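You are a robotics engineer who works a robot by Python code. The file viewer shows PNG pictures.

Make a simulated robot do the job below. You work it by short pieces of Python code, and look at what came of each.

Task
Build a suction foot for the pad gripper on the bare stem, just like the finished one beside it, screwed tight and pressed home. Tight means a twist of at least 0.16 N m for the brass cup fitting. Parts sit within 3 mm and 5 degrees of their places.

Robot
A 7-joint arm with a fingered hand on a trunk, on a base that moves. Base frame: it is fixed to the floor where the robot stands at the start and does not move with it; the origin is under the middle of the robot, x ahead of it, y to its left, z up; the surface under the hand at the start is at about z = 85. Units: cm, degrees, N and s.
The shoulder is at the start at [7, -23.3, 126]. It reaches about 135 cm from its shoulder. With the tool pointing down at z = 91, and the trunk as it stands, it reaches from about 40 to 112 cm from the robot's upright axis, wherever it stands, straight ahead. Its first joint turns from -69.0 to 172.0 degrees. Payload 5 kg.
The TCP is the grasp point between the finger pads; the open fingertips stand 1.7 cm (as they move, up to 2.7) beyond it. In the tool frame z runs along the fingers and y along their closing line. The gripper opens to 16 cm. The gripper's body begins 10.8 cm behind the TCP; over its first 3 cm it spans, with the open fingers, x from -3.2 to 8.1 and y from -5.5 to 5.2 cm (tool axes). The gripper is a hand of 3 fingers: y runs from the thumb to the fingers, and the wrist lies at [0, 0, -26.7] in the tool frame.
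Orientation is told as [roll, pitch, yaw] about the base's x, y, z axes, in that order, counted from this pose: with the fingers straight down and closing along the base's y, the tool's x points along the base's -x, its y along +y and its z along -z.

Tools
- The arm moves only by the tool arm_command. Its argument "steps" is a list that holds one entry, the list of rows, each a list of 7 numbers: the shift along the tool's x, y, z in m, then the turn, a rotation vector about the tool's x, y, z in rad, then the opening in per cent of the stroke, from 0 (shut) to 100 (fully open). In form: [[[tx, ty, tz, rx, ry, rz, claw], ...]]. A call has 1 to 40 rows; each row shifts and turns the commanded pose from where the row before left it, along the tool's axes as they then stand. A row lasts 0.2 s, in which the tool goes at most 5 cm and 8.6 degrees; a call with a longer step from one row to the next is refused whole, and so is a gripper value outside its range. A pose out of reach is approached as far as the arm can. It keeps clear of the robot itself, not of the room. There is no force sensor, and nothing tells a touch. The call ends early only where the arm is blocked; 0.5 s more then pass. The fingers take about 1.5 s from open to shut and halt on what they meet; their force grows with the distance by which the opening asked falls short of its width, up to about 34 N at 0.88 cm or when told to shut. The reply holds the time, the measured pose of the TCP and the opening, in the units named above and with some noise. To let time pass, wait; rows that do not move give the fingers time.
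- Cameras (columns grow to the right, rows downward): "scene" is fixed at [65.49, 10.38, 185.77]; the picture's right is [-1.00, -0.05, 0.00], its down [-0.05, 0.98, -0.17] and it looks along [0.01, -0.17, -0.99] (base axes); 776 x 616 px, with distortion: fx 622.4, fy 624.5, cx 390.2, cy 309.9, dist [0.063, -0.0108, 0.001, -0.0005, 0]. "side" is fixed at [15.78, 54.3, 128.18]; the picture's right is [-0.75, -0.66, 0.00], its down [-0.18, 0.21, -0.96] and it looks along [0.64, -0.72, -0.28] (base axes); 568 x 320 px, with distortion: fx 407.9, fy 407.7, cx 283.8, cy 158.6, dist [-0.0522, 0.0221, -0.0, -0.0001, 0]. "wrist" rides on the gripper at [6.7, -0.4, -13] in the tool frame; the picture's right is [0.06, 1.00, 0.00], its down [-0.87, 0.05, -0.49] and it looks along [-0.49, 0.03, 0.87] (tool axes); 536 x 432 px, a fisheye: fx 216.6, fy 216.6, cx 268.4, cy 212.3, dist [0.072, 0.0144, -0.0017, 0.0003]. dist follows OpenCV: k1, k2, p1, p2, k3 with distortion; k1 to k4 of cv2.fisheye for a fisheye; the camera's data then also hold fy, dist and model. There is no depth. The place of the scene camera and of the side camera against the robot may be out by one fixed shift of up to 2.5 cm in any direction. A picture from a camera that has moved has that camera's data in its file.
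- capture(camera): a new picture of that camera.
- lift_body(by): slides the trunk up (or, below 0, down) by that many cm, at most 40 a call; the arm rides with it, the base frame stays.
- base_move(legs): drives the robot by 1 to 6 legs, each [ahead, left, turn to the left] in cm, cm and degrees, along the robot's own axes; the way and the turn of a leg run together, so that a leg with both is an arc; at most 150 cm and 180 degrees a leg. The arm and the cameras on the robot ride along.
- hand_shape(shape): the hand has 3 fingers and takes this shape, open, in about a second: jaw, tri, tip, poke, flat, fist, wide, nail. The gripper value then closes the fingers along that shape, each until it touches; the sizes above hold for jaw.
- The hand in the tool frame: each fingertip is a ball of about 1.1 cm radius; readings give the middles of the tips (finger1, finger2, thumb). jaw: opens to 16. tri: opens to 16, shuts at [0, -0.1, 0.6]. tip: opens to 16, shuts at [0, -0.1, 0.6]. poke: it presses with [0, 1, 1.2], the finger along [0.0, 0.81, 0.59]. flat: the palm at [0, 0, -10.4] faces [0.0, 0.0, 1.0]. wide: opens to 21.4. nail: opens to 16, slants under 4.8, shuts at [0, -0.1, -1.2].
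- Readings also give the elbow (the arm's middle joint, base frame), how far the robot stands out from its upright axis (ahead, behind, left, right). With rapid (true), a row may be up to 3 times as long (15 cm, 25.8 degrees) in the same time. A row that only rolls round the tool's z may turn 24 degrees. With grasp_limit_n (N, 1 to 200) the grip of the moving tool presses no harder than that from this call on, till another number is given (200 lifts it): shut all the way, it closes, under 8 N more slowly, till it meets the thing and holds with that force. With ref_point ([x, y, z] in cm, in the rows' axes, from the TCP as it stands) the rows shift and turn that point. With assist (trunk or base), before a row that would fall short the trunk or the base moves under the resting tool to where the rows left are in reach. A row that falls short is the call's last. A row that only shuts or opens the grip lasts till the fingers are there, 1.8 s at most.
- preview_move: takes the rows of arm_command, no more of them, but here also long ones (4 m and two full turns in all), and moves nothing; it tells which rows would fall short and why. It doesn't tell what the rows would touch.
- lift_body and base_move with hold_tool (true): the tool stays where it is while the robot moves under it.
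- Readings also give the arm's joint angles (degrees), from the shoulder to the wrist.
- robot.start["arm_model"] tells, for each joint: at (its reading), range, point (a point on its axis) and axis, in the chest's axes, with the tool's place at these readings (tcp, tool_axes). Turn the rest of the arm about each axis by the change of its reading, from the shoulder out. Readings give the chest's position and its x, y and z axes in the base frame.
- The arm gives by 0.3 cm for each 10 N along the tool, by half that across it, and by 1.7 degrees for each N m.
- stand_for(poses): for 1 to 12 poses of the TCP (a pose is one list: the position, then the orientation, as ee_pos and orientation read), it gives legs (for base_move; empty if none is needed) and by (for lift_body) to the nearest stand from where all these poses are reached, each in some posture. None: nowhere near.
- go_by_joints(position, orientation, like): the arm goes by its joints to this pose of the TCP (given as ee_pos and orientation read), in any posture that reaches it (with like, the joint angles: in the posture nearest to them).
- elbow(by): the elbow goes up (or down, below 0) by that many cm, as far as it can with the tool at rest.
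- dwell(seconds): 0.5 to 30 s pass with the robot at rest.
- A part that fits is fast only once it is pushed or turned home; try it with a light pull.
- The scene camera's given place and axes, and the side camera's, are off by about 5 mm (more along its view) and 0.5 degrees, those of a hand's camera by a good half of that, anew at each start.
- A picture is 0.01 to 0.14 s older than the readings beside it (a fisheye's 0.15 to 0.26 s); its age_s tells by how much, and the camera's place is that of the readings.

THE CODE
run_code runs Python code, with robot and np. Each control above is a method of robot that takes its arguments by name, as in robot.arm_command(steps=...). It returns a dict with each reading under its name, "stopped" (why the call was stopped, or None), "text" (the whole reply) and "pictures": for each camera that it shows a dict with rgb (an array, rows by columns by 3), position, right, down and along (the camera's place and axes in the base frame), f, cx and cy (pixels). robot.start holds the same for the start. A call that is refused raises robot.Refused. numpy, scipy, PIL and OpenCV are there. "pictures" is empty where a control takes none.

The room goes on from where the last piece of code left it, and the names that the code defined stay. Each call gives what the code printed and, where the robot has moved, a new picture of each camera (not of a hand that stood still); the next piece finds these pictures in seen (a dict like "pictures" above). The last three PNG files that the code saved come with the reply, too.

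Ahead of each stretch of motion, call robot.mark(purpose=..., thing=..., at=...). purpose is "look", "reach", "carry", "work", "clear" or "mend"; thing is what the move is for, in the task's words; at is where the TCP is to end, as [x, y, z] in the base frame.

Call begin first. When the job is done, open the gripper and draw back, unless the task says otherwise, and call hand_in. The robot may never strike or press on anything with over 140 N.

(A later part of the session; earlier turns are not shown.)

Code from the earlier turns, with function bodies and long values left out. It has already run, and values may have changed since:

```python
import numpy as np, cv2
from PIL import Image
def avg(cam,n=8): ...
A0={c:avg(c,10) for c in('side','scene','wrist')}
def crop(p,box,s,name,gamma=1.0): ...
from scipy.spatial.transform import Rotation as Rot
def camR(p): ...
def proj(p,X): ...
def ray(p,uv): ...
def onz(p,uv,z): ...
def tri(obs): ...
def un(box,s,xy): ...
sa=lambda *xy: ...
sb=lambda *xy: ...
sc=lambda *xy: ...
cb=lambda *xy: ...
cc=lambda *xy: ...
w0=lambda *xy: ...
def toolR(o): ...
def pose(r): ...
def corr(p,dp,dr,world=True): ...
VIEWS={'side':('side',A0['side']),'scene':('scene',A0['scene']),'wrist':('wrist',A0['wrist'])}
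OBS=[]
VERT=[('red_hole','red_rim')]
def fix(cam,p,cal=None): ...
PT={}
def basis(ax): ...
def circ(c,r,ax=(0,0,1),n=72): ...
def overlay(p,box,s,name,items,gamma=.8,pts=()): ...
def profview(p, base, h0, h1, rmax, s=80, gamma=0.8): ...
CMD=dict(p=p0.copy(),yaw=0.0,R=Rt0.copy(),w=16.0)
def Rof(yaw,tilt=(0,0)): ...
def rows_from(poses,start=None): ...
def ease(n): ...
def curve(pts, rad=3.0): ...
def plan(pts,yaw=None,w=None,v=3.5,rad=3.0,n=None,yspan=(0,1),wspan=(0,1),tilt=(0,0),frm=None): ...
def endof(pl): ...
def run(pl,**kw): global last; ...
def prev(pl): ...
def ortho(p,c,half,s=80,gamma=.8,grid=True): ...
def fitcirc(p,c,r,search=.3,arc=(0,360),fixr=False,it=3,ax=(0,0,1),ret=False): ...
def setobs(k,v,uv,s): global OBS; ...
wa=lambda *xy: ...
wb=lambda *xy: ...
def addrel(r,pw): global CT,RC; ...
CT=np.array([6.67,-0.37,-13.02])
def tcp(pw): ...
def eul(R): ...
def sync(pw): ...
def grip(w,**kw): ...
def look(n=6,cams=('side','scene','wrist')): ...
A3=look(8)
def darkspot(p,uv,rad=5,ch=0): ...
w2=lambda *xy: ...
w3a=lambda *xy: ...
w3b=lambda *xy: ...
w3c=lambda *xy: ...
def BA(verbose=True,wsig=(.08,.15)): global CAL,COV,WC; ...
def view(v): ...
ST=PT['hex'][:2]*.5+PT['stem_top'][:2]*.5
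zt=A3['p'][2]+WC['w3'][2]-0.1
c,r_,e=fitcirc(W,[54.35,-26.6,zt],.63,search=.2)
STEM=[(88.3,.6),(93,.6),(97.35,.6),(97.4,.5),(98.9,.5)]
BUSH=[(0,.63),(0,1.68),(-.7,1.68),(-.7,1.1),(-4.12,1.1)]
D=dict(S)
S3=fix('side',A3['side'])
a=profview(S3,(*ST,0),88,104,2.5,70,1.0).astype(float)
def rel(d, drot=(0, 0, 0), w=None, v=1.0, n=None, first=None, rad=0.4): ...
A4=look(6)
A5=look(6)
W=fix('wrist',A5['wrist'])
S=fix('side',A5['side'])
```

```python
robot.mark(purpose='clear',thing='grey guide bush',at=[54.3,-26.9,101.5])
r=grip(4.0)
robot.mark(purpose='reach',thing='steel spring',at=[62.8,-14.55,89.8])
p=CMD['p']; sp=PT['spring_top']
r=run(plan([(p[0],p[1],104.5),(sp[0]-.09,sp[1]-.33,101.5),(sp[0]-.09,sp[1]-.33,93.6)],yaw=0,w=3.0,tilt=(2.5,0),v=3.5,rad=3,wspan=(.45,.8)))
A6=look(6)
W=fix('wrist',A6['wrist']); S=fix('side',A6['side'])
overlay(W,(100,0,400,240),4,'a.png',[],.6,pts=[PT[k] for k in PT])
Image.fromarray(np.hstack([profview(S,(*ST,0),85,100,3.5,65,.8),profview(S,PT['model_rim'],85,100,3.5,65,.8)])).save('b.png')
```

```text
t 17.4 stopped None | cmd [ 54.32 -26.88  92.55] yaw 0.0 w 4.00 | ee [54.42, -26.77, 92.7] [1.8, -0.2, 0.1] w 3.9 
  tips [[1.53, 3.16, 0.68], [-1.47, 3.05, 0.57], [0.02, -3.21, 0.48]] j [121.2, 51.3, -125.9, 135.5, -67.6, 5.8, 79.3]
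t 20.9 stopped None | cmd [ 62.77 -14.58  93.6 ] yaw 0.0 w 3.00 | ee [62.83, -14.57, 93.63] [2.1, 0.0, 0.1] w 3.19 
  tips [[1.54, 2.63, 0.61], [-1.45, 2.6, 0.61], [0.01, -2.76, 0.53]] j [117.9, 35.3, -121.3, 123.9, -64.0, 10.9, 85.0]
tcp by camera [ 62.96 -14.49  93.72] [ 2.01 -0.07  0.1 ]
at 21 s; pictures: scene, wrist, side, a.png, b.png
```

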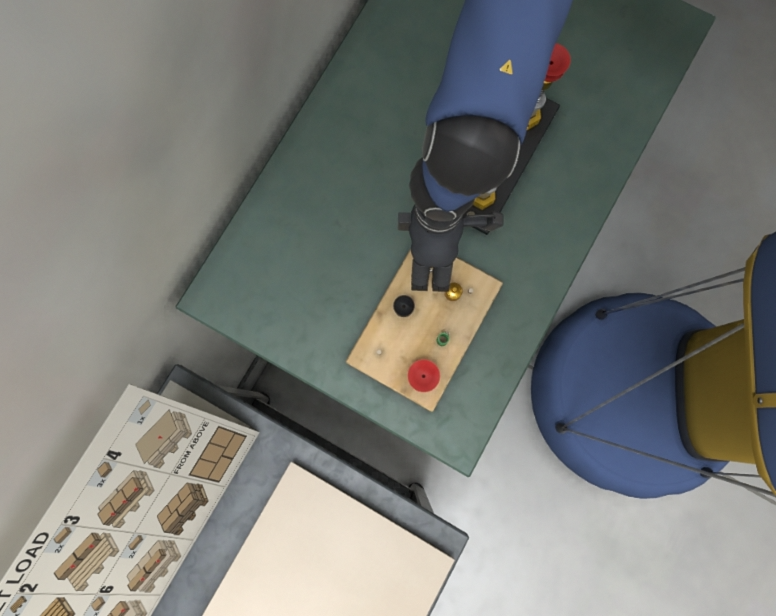

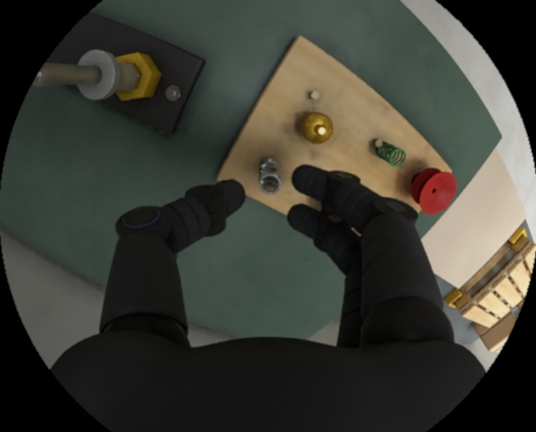

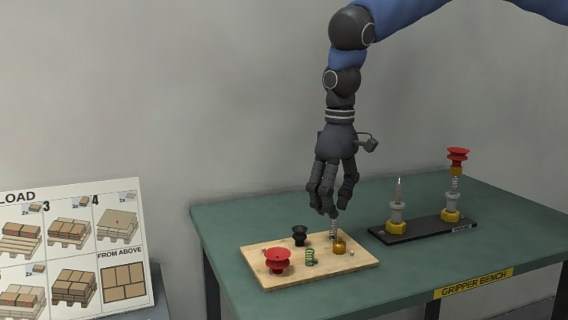

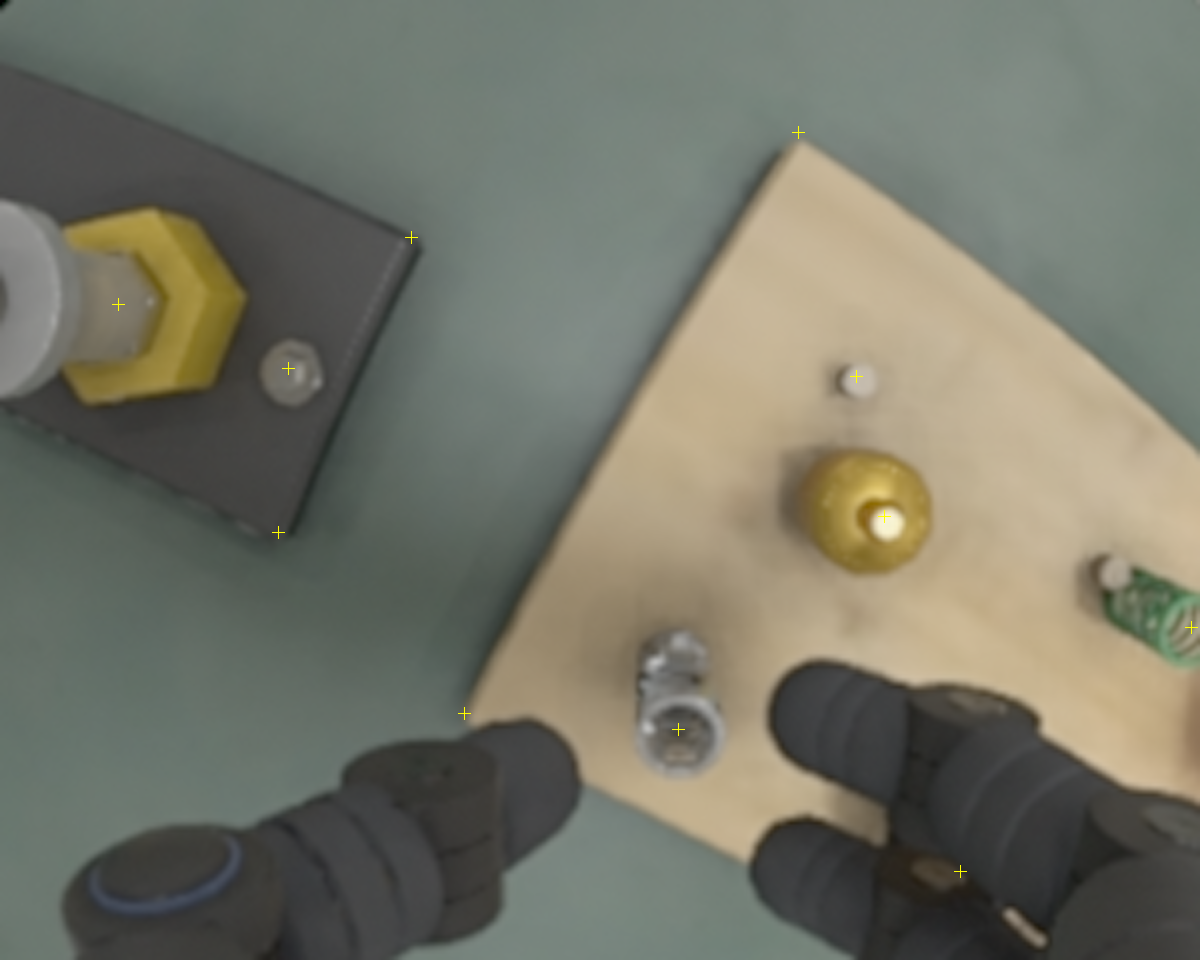

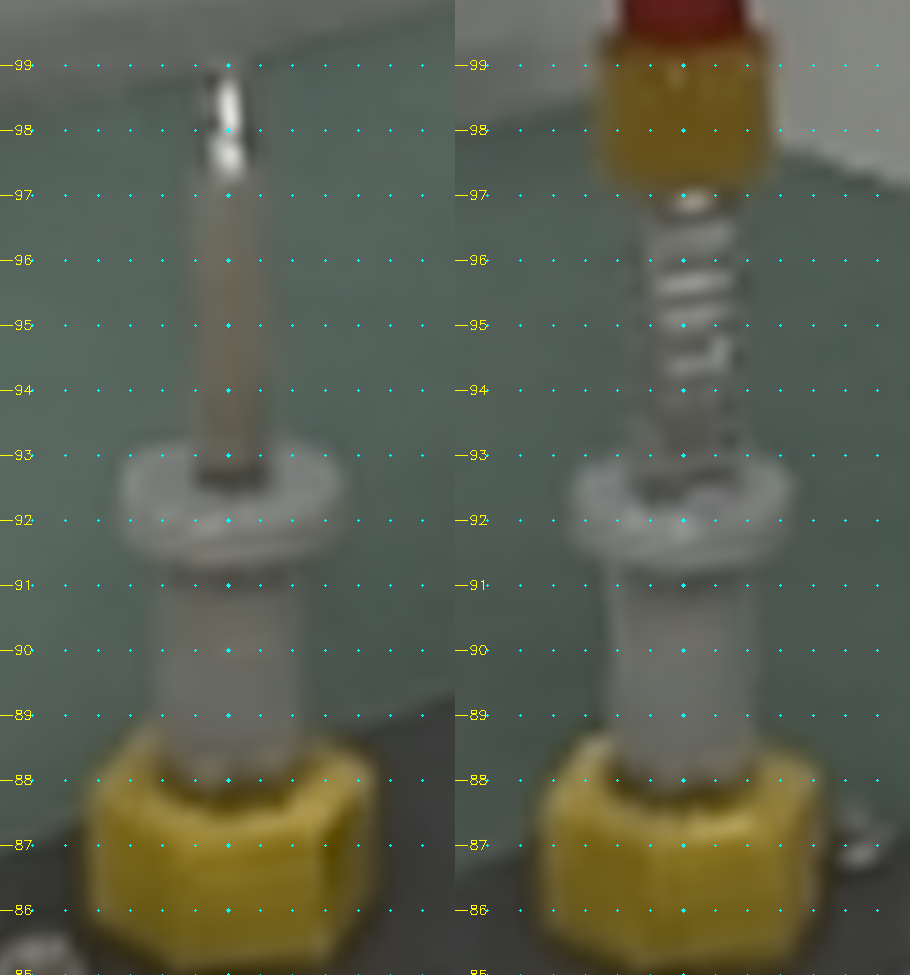

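```python
VIEWS['w6']=('wrist',A6['wrist']); VIEWS['w5']=('wrist',A5['wrist']); VIEWS['w4']=('wrist',A4['wrist'])
w6=lambda *xy: un((100,0),4,xy)
for k,uv,s in[('b2',w6(800,135),.8),('p2',w6(414,239),.6),('peg_top',w6(858,381),.3),('brass_top',w6(887,523),.3),('screw',w6(291,372),.5),('spring_top',w6(681,735),.3)]: setobs(k,'w6',uv,s)
setobs('red_hole','w6',darkspot(A6['wrist'],(435,191),3),.3)
setobs('hex','w4',un((225,125),11,(441,294)),.3); setobs('screw','w4',un((225,125),11,(703,409)),.4); setobs('p2','w4',un((225,125),11,(958,184)),.6)
setobs('model_hole','w4',darkspot(A4['wrist'],(41,101),6),.3); setobs('red_hole','w4',darkspot(A4['wrist'],(439,221),2),.4)
o1=crop(A5['wrist'],(15,30,150,135),6,'a.png',.55); o2=crop(A6['wrist'],(25,25,160,130),6,'a.png',.55)
Image.fromarray(np.clip(np.vstack([o1,o2]),0,255).astype(np.uint8)).save('a.png')
crop(A5['wrist'],(240,130,500,285),5,'b.png',.6)
o1=crop(A4['wrist'],(60,35,180,125),7,'c.png',.55); o2=crop(A4['wrist'],(340,120,460,245),7,'c.png',.6)
Image.fromarray(np.clip(np.vstack([o1,o2]),0,255).astype(np.uint8)).save('c.png')
```

```text
at 21 s; pictures: a.png, b.png, c.png
```

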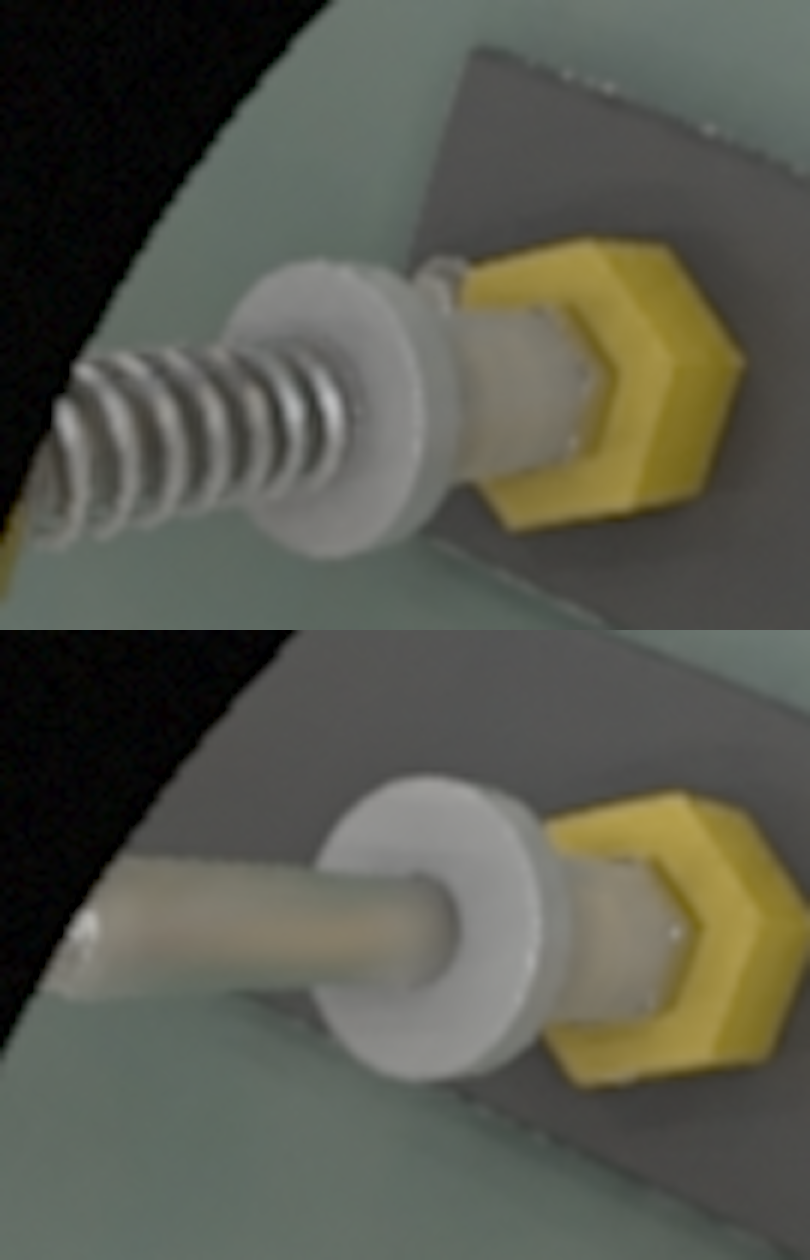

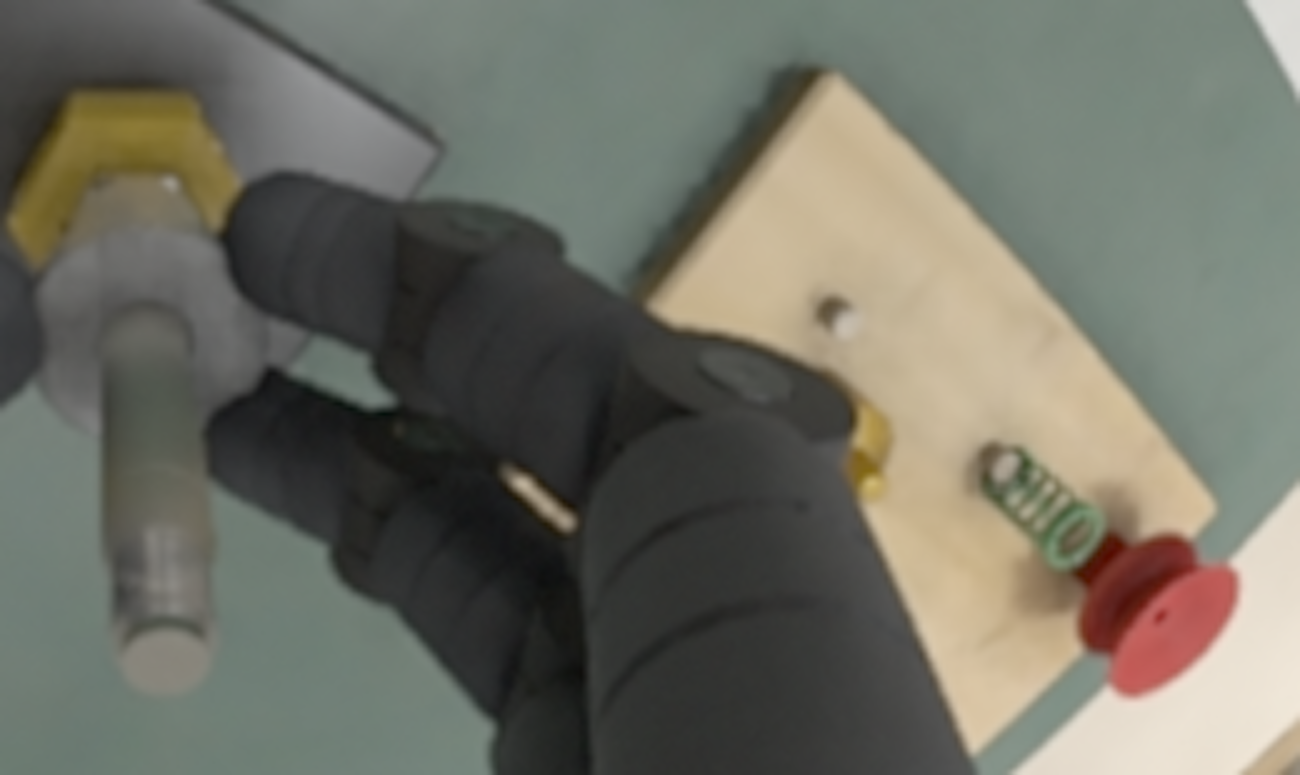

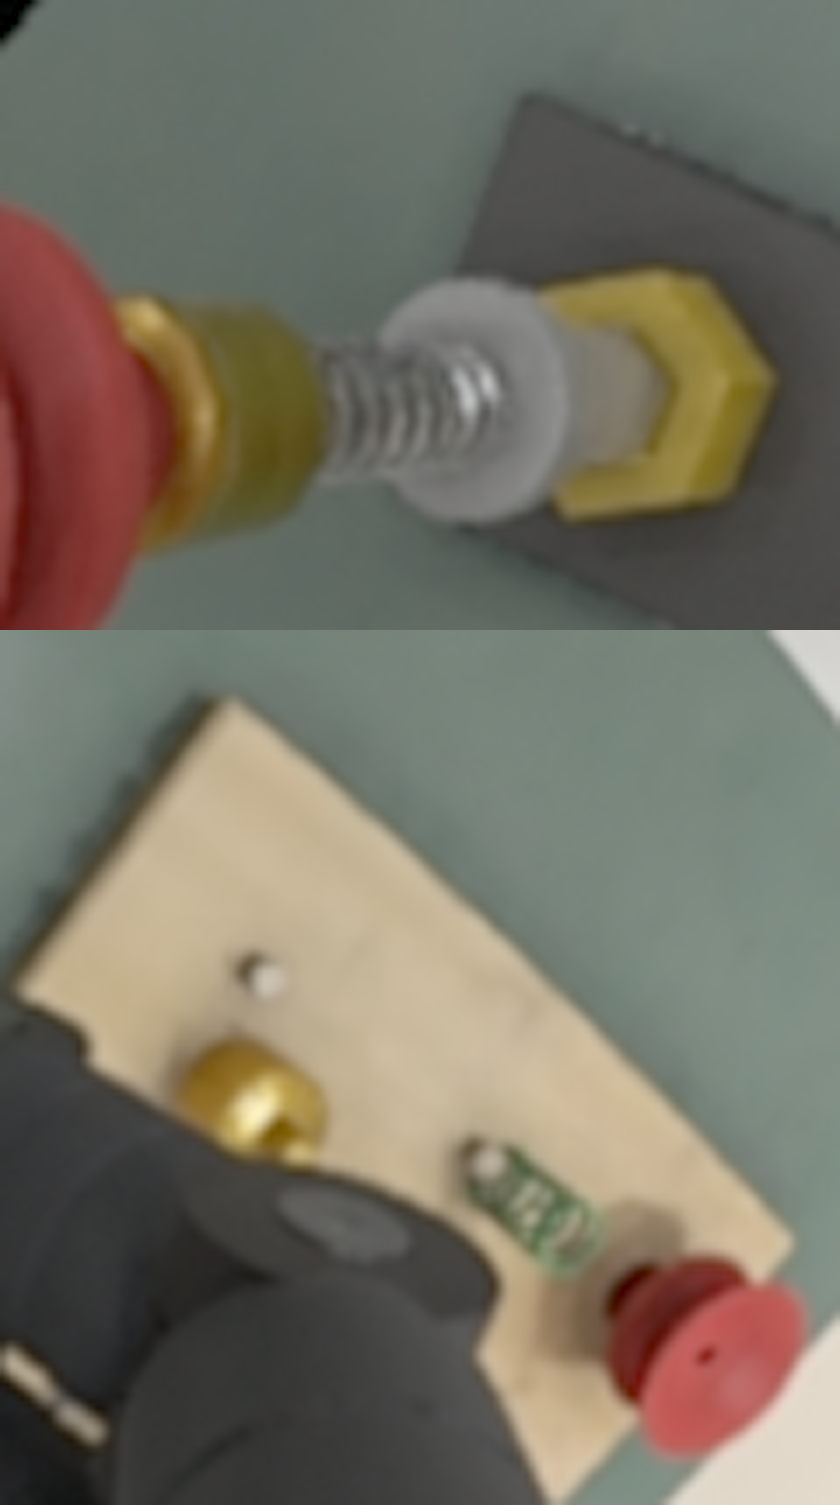

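```python
w5a=lambda *xy: un((15,30),6,xy); w5b=lambda *xy: un((240,130),5,xy); w4a=lambda *xy: un((60,35),7,xy); w4b=lambda x,y: un((340,120),7,(x,y-630))
for k,uv,s in[('p3',w5a(475,44),.6),('p2',w5b(443,147),.6),('b2',w5b(831,68),.8),('b3',w5b(1220,503),.8),('peg_top',w5b(846,323),.4),('brass_top',w5b(874,486),.5),('green_top',w5b(1077,537),.4),('red_hole',w5b(1162,615),.3),('stem_top',w5b(165,660),.4)]: setobs(k,'w5',uv,s)
for k,uv,s in[('p3',w4a(529,91),.6),('b2',w4b(231,691),.8),('b3',w4b(798,1240),.8),('peg_top',w4b(266,978),.3),('red_hole',w4b(706,1354),.3)]: setobs(k,'w4',uv,s)
BA(False)
for v in('w3','w4','w5'):
    V=view(v); c,r_,e=fitcirc(V,[*PT['model_rim'][:2],92.45],1.68,search=.15,arc=[(-50,30),(150,230)]); c2,r2,e2=fitcirc(V,c,1.68,search=.1,arc=[(-50,230)]); print(v,c,r_,c2,r2,e2); setobs('model_flange',v,proj(V,c2)[0],.4)
V=view('w6'); c,r_,e=fitcirc(V,[*ST,92.5],1.68,search=.15,arc=[(-50,30),(150,230)]); c2,r2,e2=fitcirc(V,c,1.68,search=.1,arc=[(-50,230)]); print(c,r_,c2,r2,e2); setobs('flange','w6',proj(V,c2)[0],.4)
PT['flange']=np.array([*ST,92.5]); VERT+= [('flange','hex'),('model_flange','model_rim')]
BA()
ST=(PT['hex'][:2]+PT['stem_top'][:2])/2
def truetcp(v):
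    p,R=tcp(VIEWS[v][1]); q=corr(VIEWS[v][1],WC[v][:3],WC[v][3:]); return tcp(q)
for v in WC: print(v,truetcp(v)[0],eul(truetcp(v)[1]))
print(CT)
```

```text
w3 [ 47.09 -41.06  92.45] 1.7493565030037639 [ 47.09 -41.1   92.45] 1.7353415273168262 0.02097078305559974
w4 [ 47.1  -41.07  92.45] 1.7315167757062107 [ 47.1  -41.11  92.45] 1.717658885016337 0.007996461901456753
w5 [ 47.07 -41.21  92.45] 1.7293953478107857 [ 47.06 -41.21  92.45] 1.728992381905584 0.007900662446791773
[ 54.34 -26.91  92.5 ] 1.7281290873835375 [ 54.34 -26.91  92.5 ] 1.7272719914696215 0.004315673947383414
cal [[1.79, -1.14, -0.08], [-0.04, -0.14, -0.31], [0.25, 0.06, -0.22], [0.17, 0.05, 0.3], [0.58, 0.19, 0.01], [-0.03, 0.25, -0.07], [0.23, -0.09, 0.0]]
cost 46.14964155753525 per view {'wrist': array([-0.04, -0.03,  0.01, -0.05, -0.01, -0.04]), 'w1': array([ 0.09, -0.09, -0.19,  0.02, -0.01,  0.19]), 'w2': array([-0.04,  0.09,  0.1 , -0.04, -0.09, -0.12]), 'w3': array([ 0.  ,  0.02,  0.19,  0.08, -0.04, -0.01]), 'w6': array([-0.1 , -0.05, -0.02, -0.07,  0.03,  0.06]), 'w5': array([ 0.09,  0.1 , -0.11,  0.03,  0.07, -0.07]), 'w4': array([ 0.02, -0.03,  0.03,  0.12,  0.02,  0.  ])}
b1           [ 64.52 -19.49  86.05] [0.09 0.11 0.12]
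b2           [ 50.38 -12.33  86.03] [0.09 0.1  0.12]
b3           [61.09  8.97 86.03] [0.1  0.11 0.12]
b4           [75.32  1.82 86.04] [0.11 0.11 0.12]
black_rim    [66.46 -7.18 89.87] [0.08 0.1  0.12]
brass_top    [ 58.54 -10.29  89.28] [0.08 0.09 0.11]
bush_top     [70.07 -0.02 90.19] [0.09 0.09 0.12]
flange       [ 54.35 -26.75  92.7 ] [0.09 0.1  0.13]
green_top    [60.05 -2.4  89.2 ] [0.09 0.09 0.12]
hex          [ 54.34 -26.75  87.93] [0.09 0.1  0.14]
model_flange [ 47.09 -41.06  92.56] [0.1  0.13 0.15]
model_hole   [ 47.1  -41.06 102.67] [0.1  0.12 0.12]
model_rim    [ 47.09 -41.07 103.44] [0.1  0.12 0.11]
p1           [ 59.9  -24.13  85.84] [0.1  0.11 0.13]
p2           [ 53.07 -20.66  85.85] [0.09 0.1  0.13]
p3           [ 41.39 -43.55  85.85] [0.12 0.15 0.13]
peg_top      [ 55.73 -10.67  86.91] [0.09 0.1  0.12]
red_hole     [62.92  3.59 89.18] [0.09 0.1  0.12]
red_rim      [62.92  3.59 89.92] [0.09 0.1  0.12]
screw        [ 55.97 -23.45  86.28] [0.09 0.1  0.13]
spring_top   [ 62.84 -14.27  90.88] [0.08 0.09 0.11]
stem_top     [ 54.36 -26.74  98.93] [0.08 0.1  0.1 ]
side rms 0.26 [('known', [-0.2, 0.2]), ('known', [-0.2, -0.2]), ('known', [-0.2, -0.8])]
scene rms 0.13 [('known', [-0.2, 0.4]), ('known', [-0.1, -0.1])]
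wrist rms 0.51 [('known', [-1.1, -2.0]), ('known', [-1.1, -1.6]), ('known', [-1.1, 0.3])]
w1 rms 0.26 [('b1', [0.9, -0.0])]
w2 rms 0.19 []
w3 rms 0.28 [('b2', [0.8, 0.8])]
w6 rms 0.15 []
w5 rms 0.24 [('b2', [0.9, 0.1])]
w4 rms 0.25 [('b2', [0.5, 0.7])]
wrist [ 66.3  -20.63 117.44] [ 0.09 -0.01  0.01]
w1 [69.84 -0.29 94.35] [-0.02  0.02  0.04]
w2 [70.04 -0.08 90.54] [ 0.22  0.15 -0.01]
w3 [ 54.32 -26.67 104.53] [-0.17 -0.09 -0.01]
w6 [ 62.85 -14.54  93.69] [ 1.95 -0.01  0.14]
w5 [ 54.29 -26.8   92.87] [ 1.89 -0.34  0.01]
w4 [ 54.4  -26.76 100.77] [ 1.79 -0.39  0.02]
[  6.64  -0.34 -13.04]
at 21 s; pictures: none, as the robot has not moved
```

```python
r=run(rel((-.08,-.05,-3.9),(0.5,0,0),first=(-.08,-.05,-1.0),v=1.3))
B7=look(3,('wrist',))
r=grip(0,grasp_limit_n=6)
A7=look(6)
o1=crop(B7['wrist'],(215,150,335,250),6,'a.png',.55); o2=crop(A7['wrist'],(215,150,335,250),6,'a.png',.55)
Image.fromarray(np.clip(np.hstack([o1,o2]),0,255).astype(np.uint8)).save('a.png')
S=fix('side',A7['side'])
Image.fromarray(profview(S,PT['spring_top'],85,94,3.5,85,.7)).save('b.png')
```

```text
t 22.3 stopped None | cmd [ 62.69 -14.63  89.7 ] yaw 0.0 w 3.00 | ee [62.9, -14.62, 89.82] [2.7, 0.1, 0.1] w 3.19 
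  tips [[1.54, 2.63, 0.61], [-1.45, 2.6, 0.61], [0.01, -2.76, 0.53]] j [114.5, 35.1, -122.7, 123.5, -62.0, 7.2, 84.4]
tcp by camera [ 62.71 -14.62  89.75] [2.63 0.07 0.01]
t 24.2 stopped None | cmd [ 62.69 -14.63  89.7 ] yaw 0.0 w 0.00 | ee [62.9, -14.64, 89.83] [2.7, 0.1, 0.1] w 0.6 
  tips [[1.48, 1.07, 0.64], [-1.52, 1.4, 0.71], [-0.06, -1.35, 0.39]] j [114.6, 35.2, -122.7, 123.5, -62.0, 7.2, 84.4]
tcp by camera [ 62.73 -14.64  89.77] [2.64 0.06 0.  ]
at 24 s; pictures: scene, wrist, side, a.png, b.png
```

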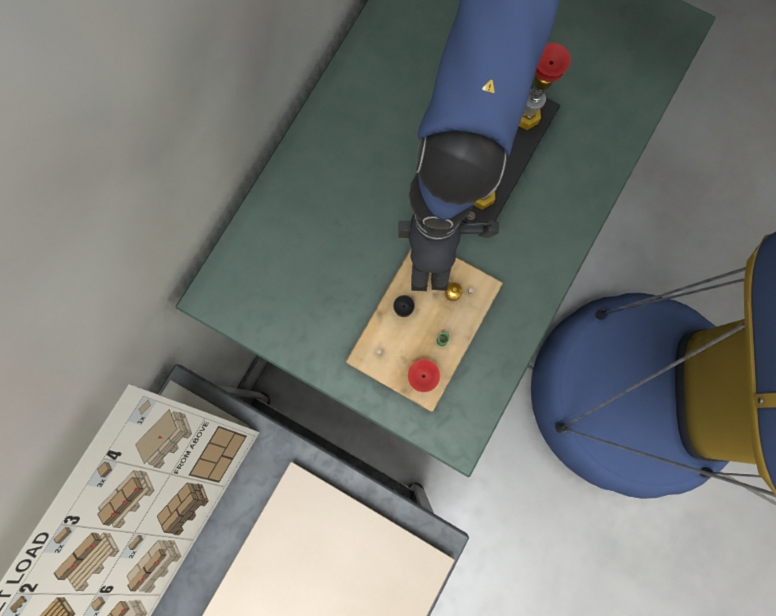

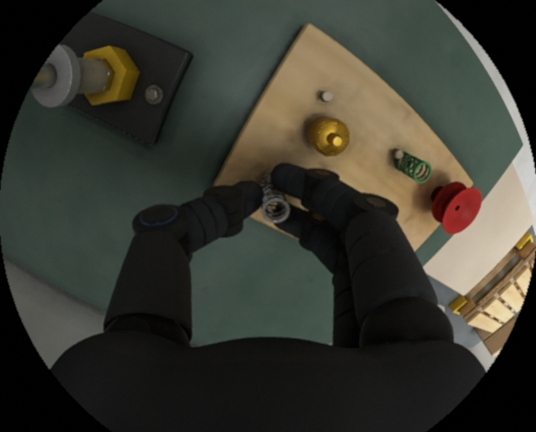

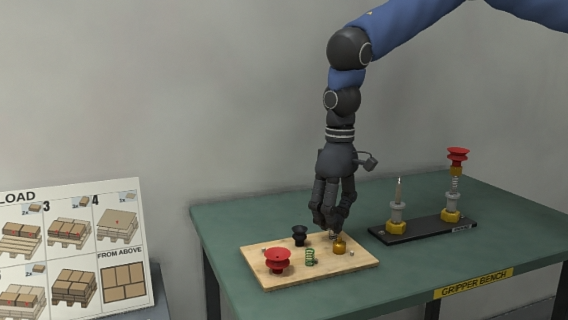

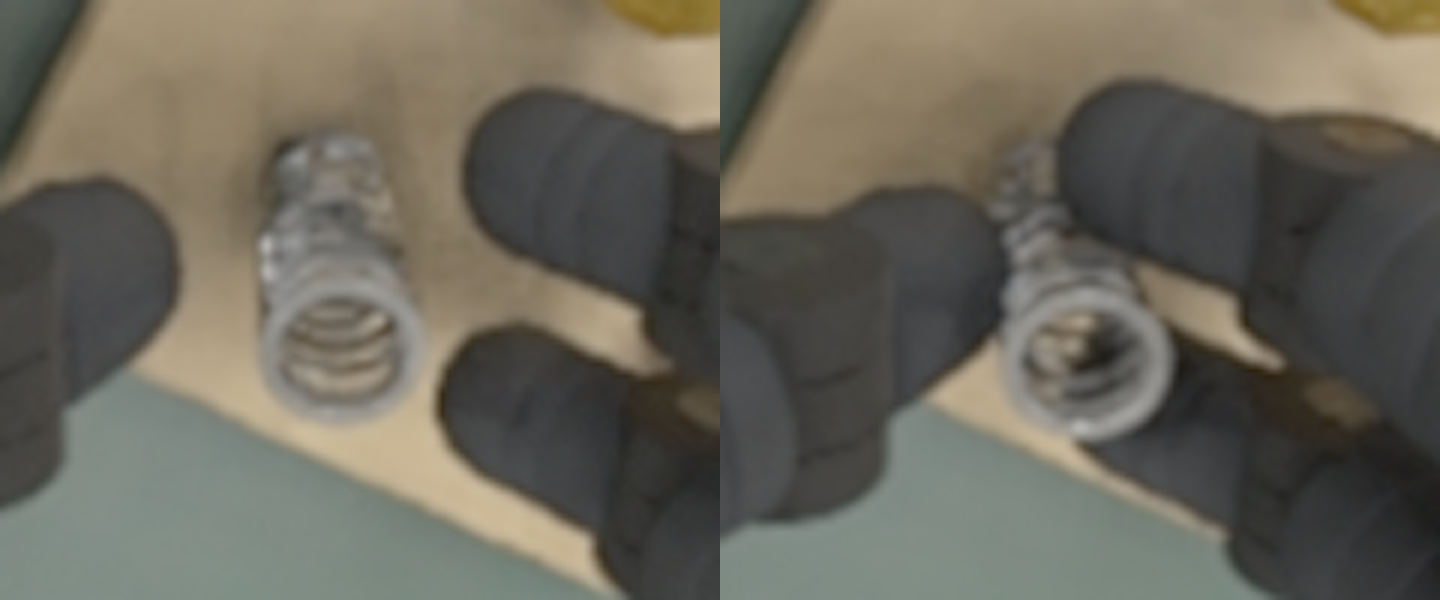

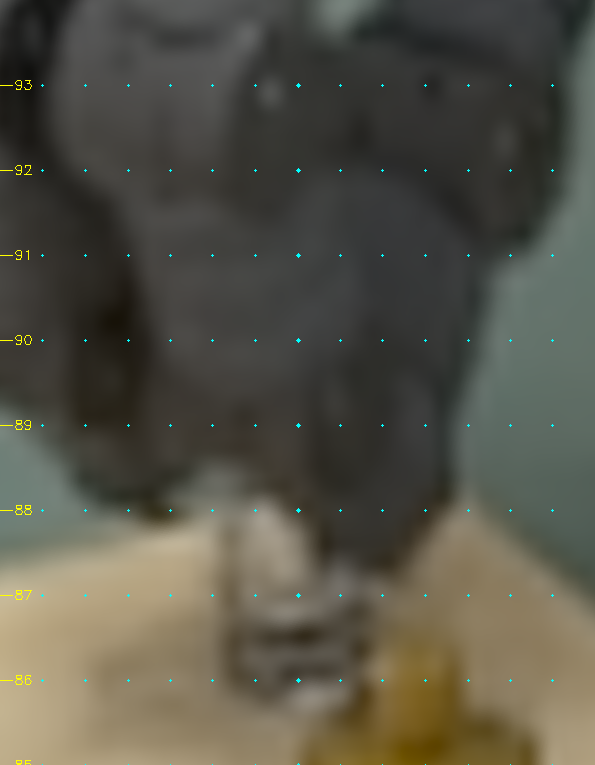

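```python
robot.mark(purpose='carry',thing='steel spring onto the stem',at=[54.3,-27.0,96.4])
off=np.array([62.80,-14.61,89.8])-CMD['p']; print(off); CMD['p']=CMD['p']+off
p=CMD['p']
r=run(plan([(p[0],p[1],97),(55.5,-25,105.2),(54.28,-27.05,105.2),(54.28,-27.05,103.6)],tilt=(4.5,0),v=3.2,rad=3))
A8=look(8)
W=fix('wrist',A8['wrist']); S=fix('side',A8['side'])
crop(A8['wrist'],(230,125,315,235),10,'a.png',.55)
Image.fromarray(profview(S,(*ST,0),94,106,3.5,85,.8)).save('b.png')
```

```text
[0.11 0.02 0.1 ]
t 27.3 stopped None | cmd [ 54.28 -27.05 103.6 ] yaw 0.0 w 0.00 | ee [54.05, -27.08, 103.68] [4.0, -0.1, 0.0] w 0.59 
  tips [[1.48, 1.07, 0.64], [-1.52, 1.4, 0.71], [0.0, -1.54, 0.39]] j [131.3, 54.2, -121.1, 135.8, -72.2, 19.1, 78.6]
tcp by camera [ 54.11 -27.05 103.55] [ 3.99 -0.23  0.07]
at 27 s; pictures: scene, wrist, side, a.png, b.png
```

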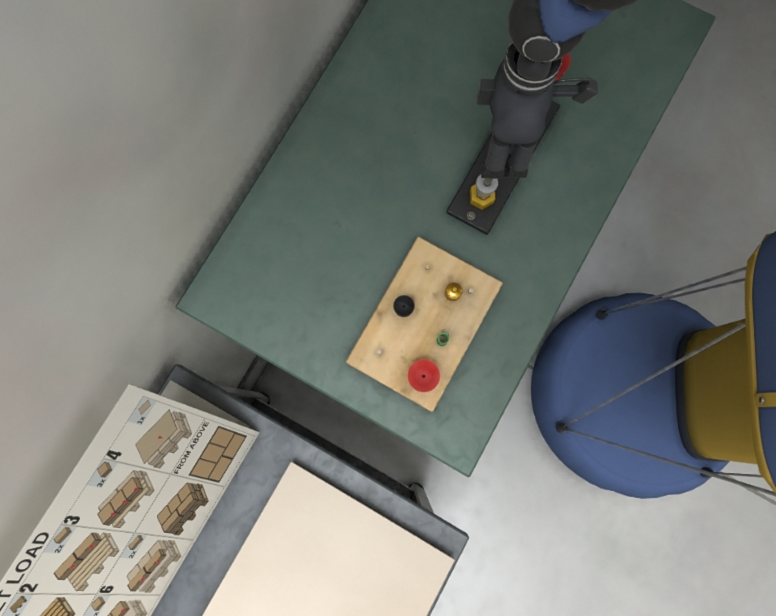

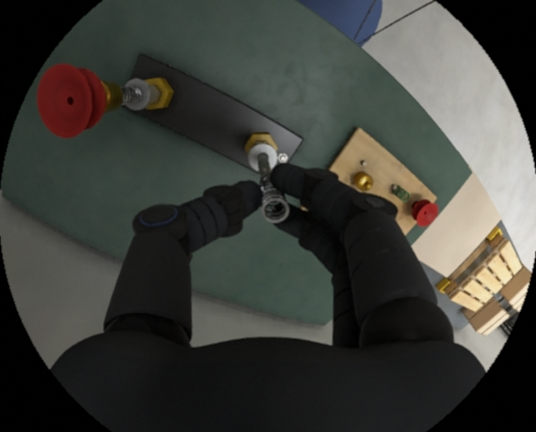

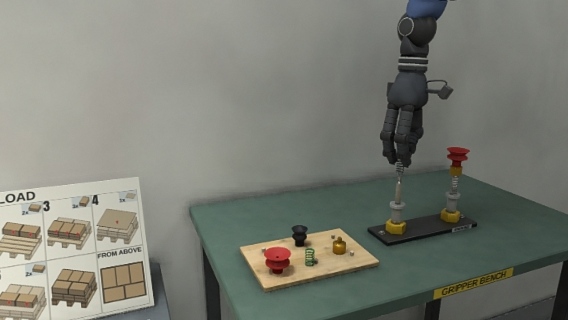

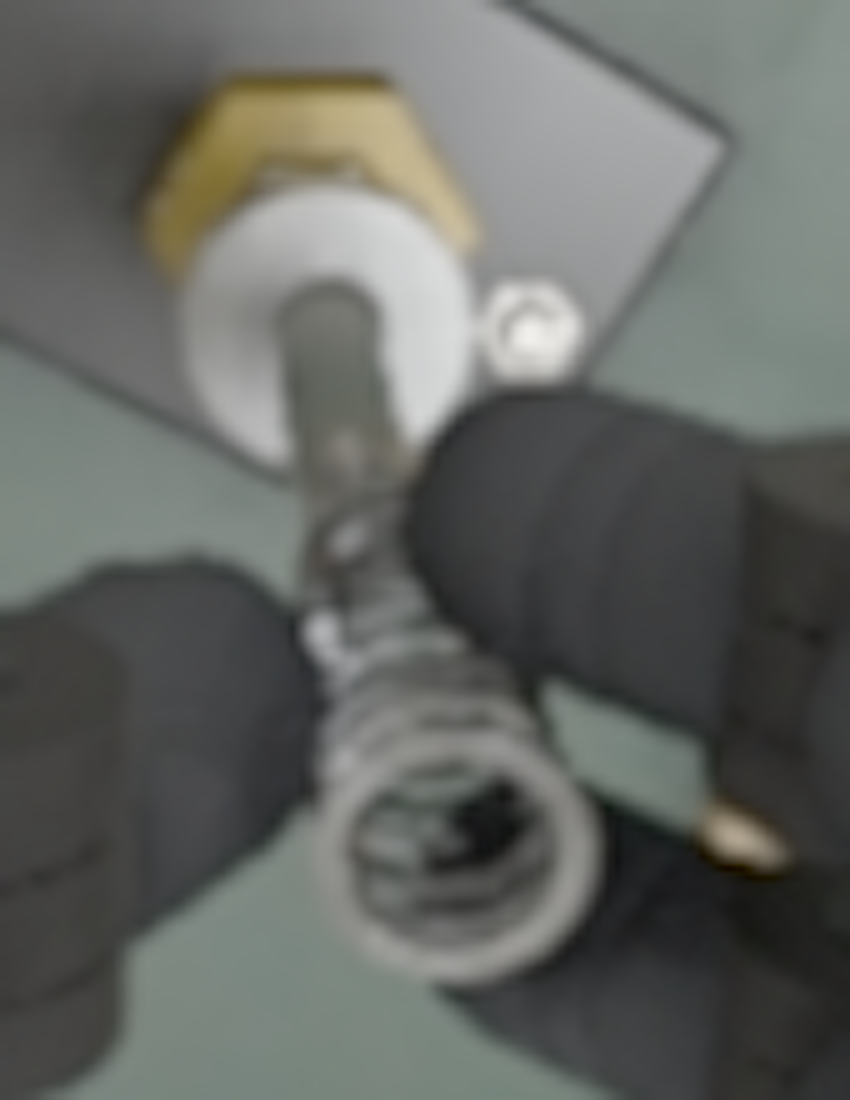

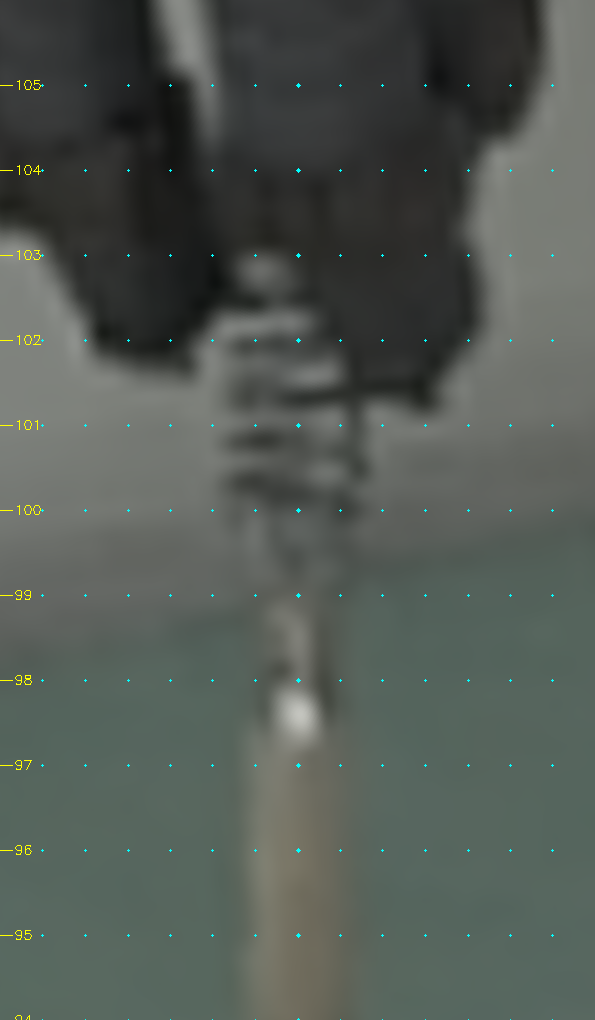

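```python
def match(vref,v,k,half=.9,srch=.5,s=40):
    o=[x for x in OBS if x[0]==k and x[1]==vref]
    if not o: return None
    Vr=view(vref); V=view(v); c=onz(Vr,o[0][2],PT[k][2])[0]
    uv=proj(V,PT[k])[0]
    if not(8<uv[0]<528 and 8<uv[1]<424): return None
    T=ortho(Vr,c,half,s,.7,False); I=ortho(V,PT[k],half+srch,s,.7,False)
    m=cv2.matchTemplate(I,T,cv2.TM_CCOEFF_NORMED); _,sc_,_,(x,y)=cv2.minMaxLoc(m)
    if min(x,y)==0 or max(x,y)==m.shape[0]-1: return None
    return proj(V,PT[k]+[y/s-srch,x/s-srch,0])[0],sc_
def locate(v,A,refs,keys=('screw','p2','p3','p1','b1','b2','b3','peg_top','red_hole','model_hole'),thr=.88):
    VIEWS[v]=('wrist',A['wrist']); WC.pop(v,None); got={}
    for k in keys:
        c=[m for m in (match(vr,v,k,half=.6 if 'hole' in k or 'peg' in k else 1.0) for vr in refs) if m is not None]
        if c:
            uv,sc_=max(c,key=lambda m:m[1])
            if sc_>thr: setobs(k,v,uv,.3 if 'hole' in k or 'peg' in k else .5); got[k]=round(sc_,2)
    print(v,got)
locate('w8',A8,['w3','w4'])
V=view('w8'); c,r_,e=fitcirc(V,[*ST,92.7],1.7,search=.25,arc=[(100,300)]); print(c,r_,e); setobs('flange','w8',proj(V,c)[0],.3)
VIEWS['w7']=('wrist',A7['wrist']); locate('w7',A7,['w6'])
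BA(False); ST=(PT['hex'][:2]+PT['stem_top'][:2])/2; print('stem',ST,PT['flange'],PT['stem_top'])
for v in('w7','w8'): print(v,WC[v],truetcp(v)[0],eul(truetcp(v)[1]))
V7=view('w7'); Vb=dict(V7); Vb['f32']=B7['wrist']['f32']
cb_,rb_,e=fitcirc(Vb,PT['spring_top'],.85,search=.12,arc=[(-100,100)]); print('before',cb_,rb_,e)
c7,r7,e=fitcirc(V7,onz(V7,(276.3,210.3),PT['spring_top'][2])[0],.85,search=.12,arc=[(-100,130)]); print('gripped',c7,r7,e)
V8=view('w8'); p7,R7=truetcp('w7'); p8,R8=truetcp('w8')
top8=p8+R8@R7.T@(c7-p7); c8,r8,e=fitcirc(V8,top8,.85,search=.12,arc=[(-100,130)]); print('now',top8,c8,r8,e)
bot7=np.array([*cb_[:2],86.05]); bot8=p8+R8@R7.T@(bot7-p7); print('bottom if unmoved at the grip',bot8)
SPR=[(0,.85),(.5,.85),(2.5,.85),(4.83,.85)]
ax=(c7-bot7)/np.linalg.norm(c7-bot7); ax8=(c8-bot8)/np.linalg.norm(c8-bot8)
o1=overlay(Vb,(245,160,305,230),9,'a.png',[(bot7,SPR)],.55); o2=overlay(V7,(245,160,305,230),9,'a.png',[(bot7,SPR,ax)],.55); o3=overlay(V8,(245,160,305,230),9,'a.png',[(bot8,SPR,ax8)],.55)
Image.fromarray(np.hstack([o1,o2,o3])).save('a.png')
o1=overlay(fix('side',A8['side']),(385,150,415,195),16,'b.png',[(bot8,SPR,ax8),((*ST,0),STEM)],.8)
o2=overlay(fix('side',A7['side']),(318,205,348,250),16,'b.png',[(bot7,SPR,ax)],.8)
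o3=overlay(fix('side',A0['side']),(318,205,348,250),16,'b.png',[(bot7,SPR)],.8)
Image.fromarray(np.hstack([o3,o2,o1])).save('b.png')
```

```text
w8 {'p2': 1.0, 'p3': 0.99, 'b2': 1.0, 'b3': 1.0, 'peg_top': 0.99, 'red_hole': 0.99, 'model_hole': 0.99}
[ 54.21 -26.91  92.7 ] 1.6312433643876916 0.008779482889735624
w7 {'screw': 0.96, 'p2': 0.99, 'b2': 1.0, 'peg_top': 0.97, 'red_hole': 0.99}
stem [ 54.35 -26.75] [ 54.34 -26.77  92.65] [ 54.35 -26.75  98.91]
w7 [ 0.05  0.03  0.01  0.03 -0.03  0.14] [ 62.78 -14.61  89.79] [2.59 0.04 0.13]
w8 [ 0.04  0.07  0.1   0.06 -0.05 -0.1 ] [ 54.16 -26.97 103.66] [ 4.08 -0.28  0.  ]
before [ 62.45 -14.11  90.86] 1.0321806455541307 0.03544369394674313
gripped [ 63.01 -13.97  90.86] 0.8012491350948335 0.01840670030113939
now [ 54.39 -26.36 104.75] [ 54.44 -26.38 104.75] 0.7976242351000373 0.020072261801615088
bottom if unmoved at the grip [ 53.85 -26.37  99.93]
at 27 s; pictures: a.png, b.png
```

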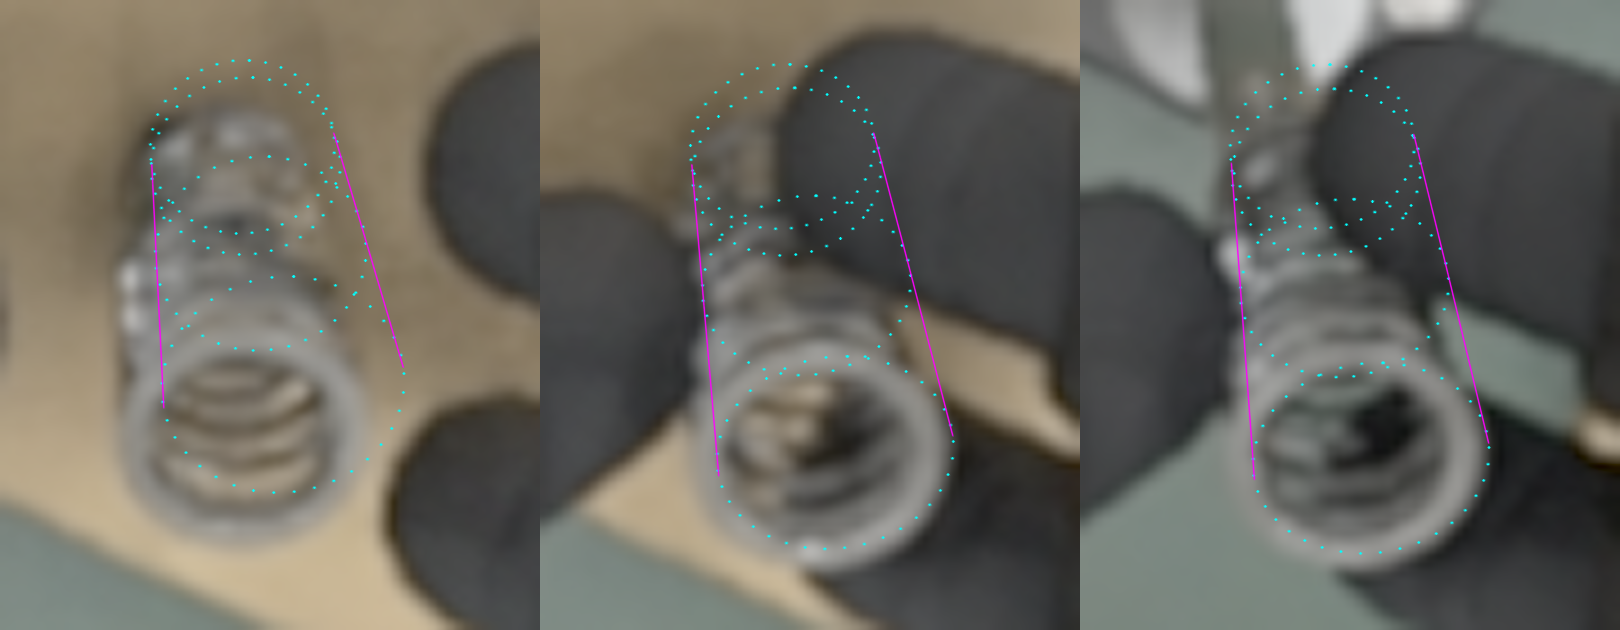

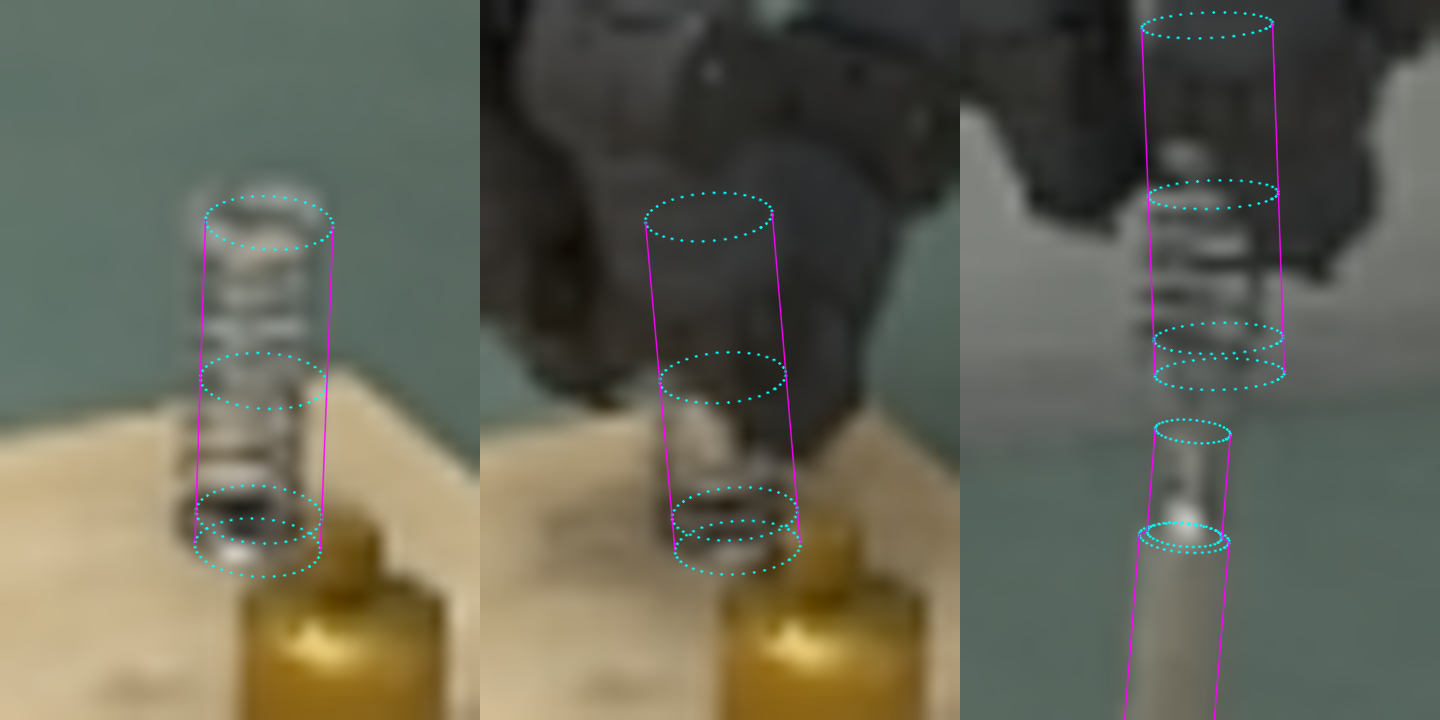

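```python
u=lambda *xy: un((245,160),9,xy)
zt=PT['spring_top'][2]
cb_=onz(V7,u(243,435),zt)[0]; c7=onz(V7,u(286,455),zt)[0]
top8=p8+R8@R7.T@(c7-p7); c8=onz(V8,u(281,459),top8[2])[0]
print(PT['spring_top'],cb_,c7,top8,c8)
bot7=np.array([*cb_[:2],86.05]); bot8=p8+R8@R7.T@(bot7-p7); print(bot8)
ax=(c7-bot7)/np.linalg.norm(c7-bot7); ax8=(c8-bot8)/np.linalg.norm(c8-bot8)
SPR=[(0,.87),(2.5,.87),(4.83,.87)]
o1=overlay(Vb,(245,160,305,230),9,'a.png',[(bot7,SPR)],.55); o2=overlay(V7,(245,160,305,230),9,'a.png',[(bot7,SPR,ax)],.55); o3=overlay(V8,(245,160,305,230),9,'a.png',[(bot8,SPR,ax8),((*ST,0),[(92.7,.57),(97.4,.57)])],.55)
Image.fromarray(np.hstack([o1,o2,o3])).save('a.png')
o1=overlay(fix('side',A8['side']),(385,150,415,195),16,'b.png',[(bot8,SPR,ax8),((*ST,0),STEM)],.8)
o2=overlay(fix('side',A7['side']),(318,205,348,250),16,'b.png',[(bot7,SPR,ax)],.8)
o3=overlay(fix('side',A0['side']),(318,205,348,250),16,'b.png',[(bot7,SPR)],.8)
Image.fromarray(np.hstack([o3,o2,o1])).save('b.png')
print('peg of the spring',onz(view('scene'),darkspot({'f32':255-A8['scene']['f32']},(428,267),3,2),86.9))
```

```text
[ 62.84 -14.26  90.86] [ 62.85 -14.36  90.86] [ 63.   -14.04  90.86] [ 54.38 -26.43 104.74] [ 54.41 -26.46 104.74]
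[ 54.25 -26.62  99.93]
peg of the spring [[ 62.9  -14.27  86.9 ]]
at 27 s; pictures: a.png, b.png
```

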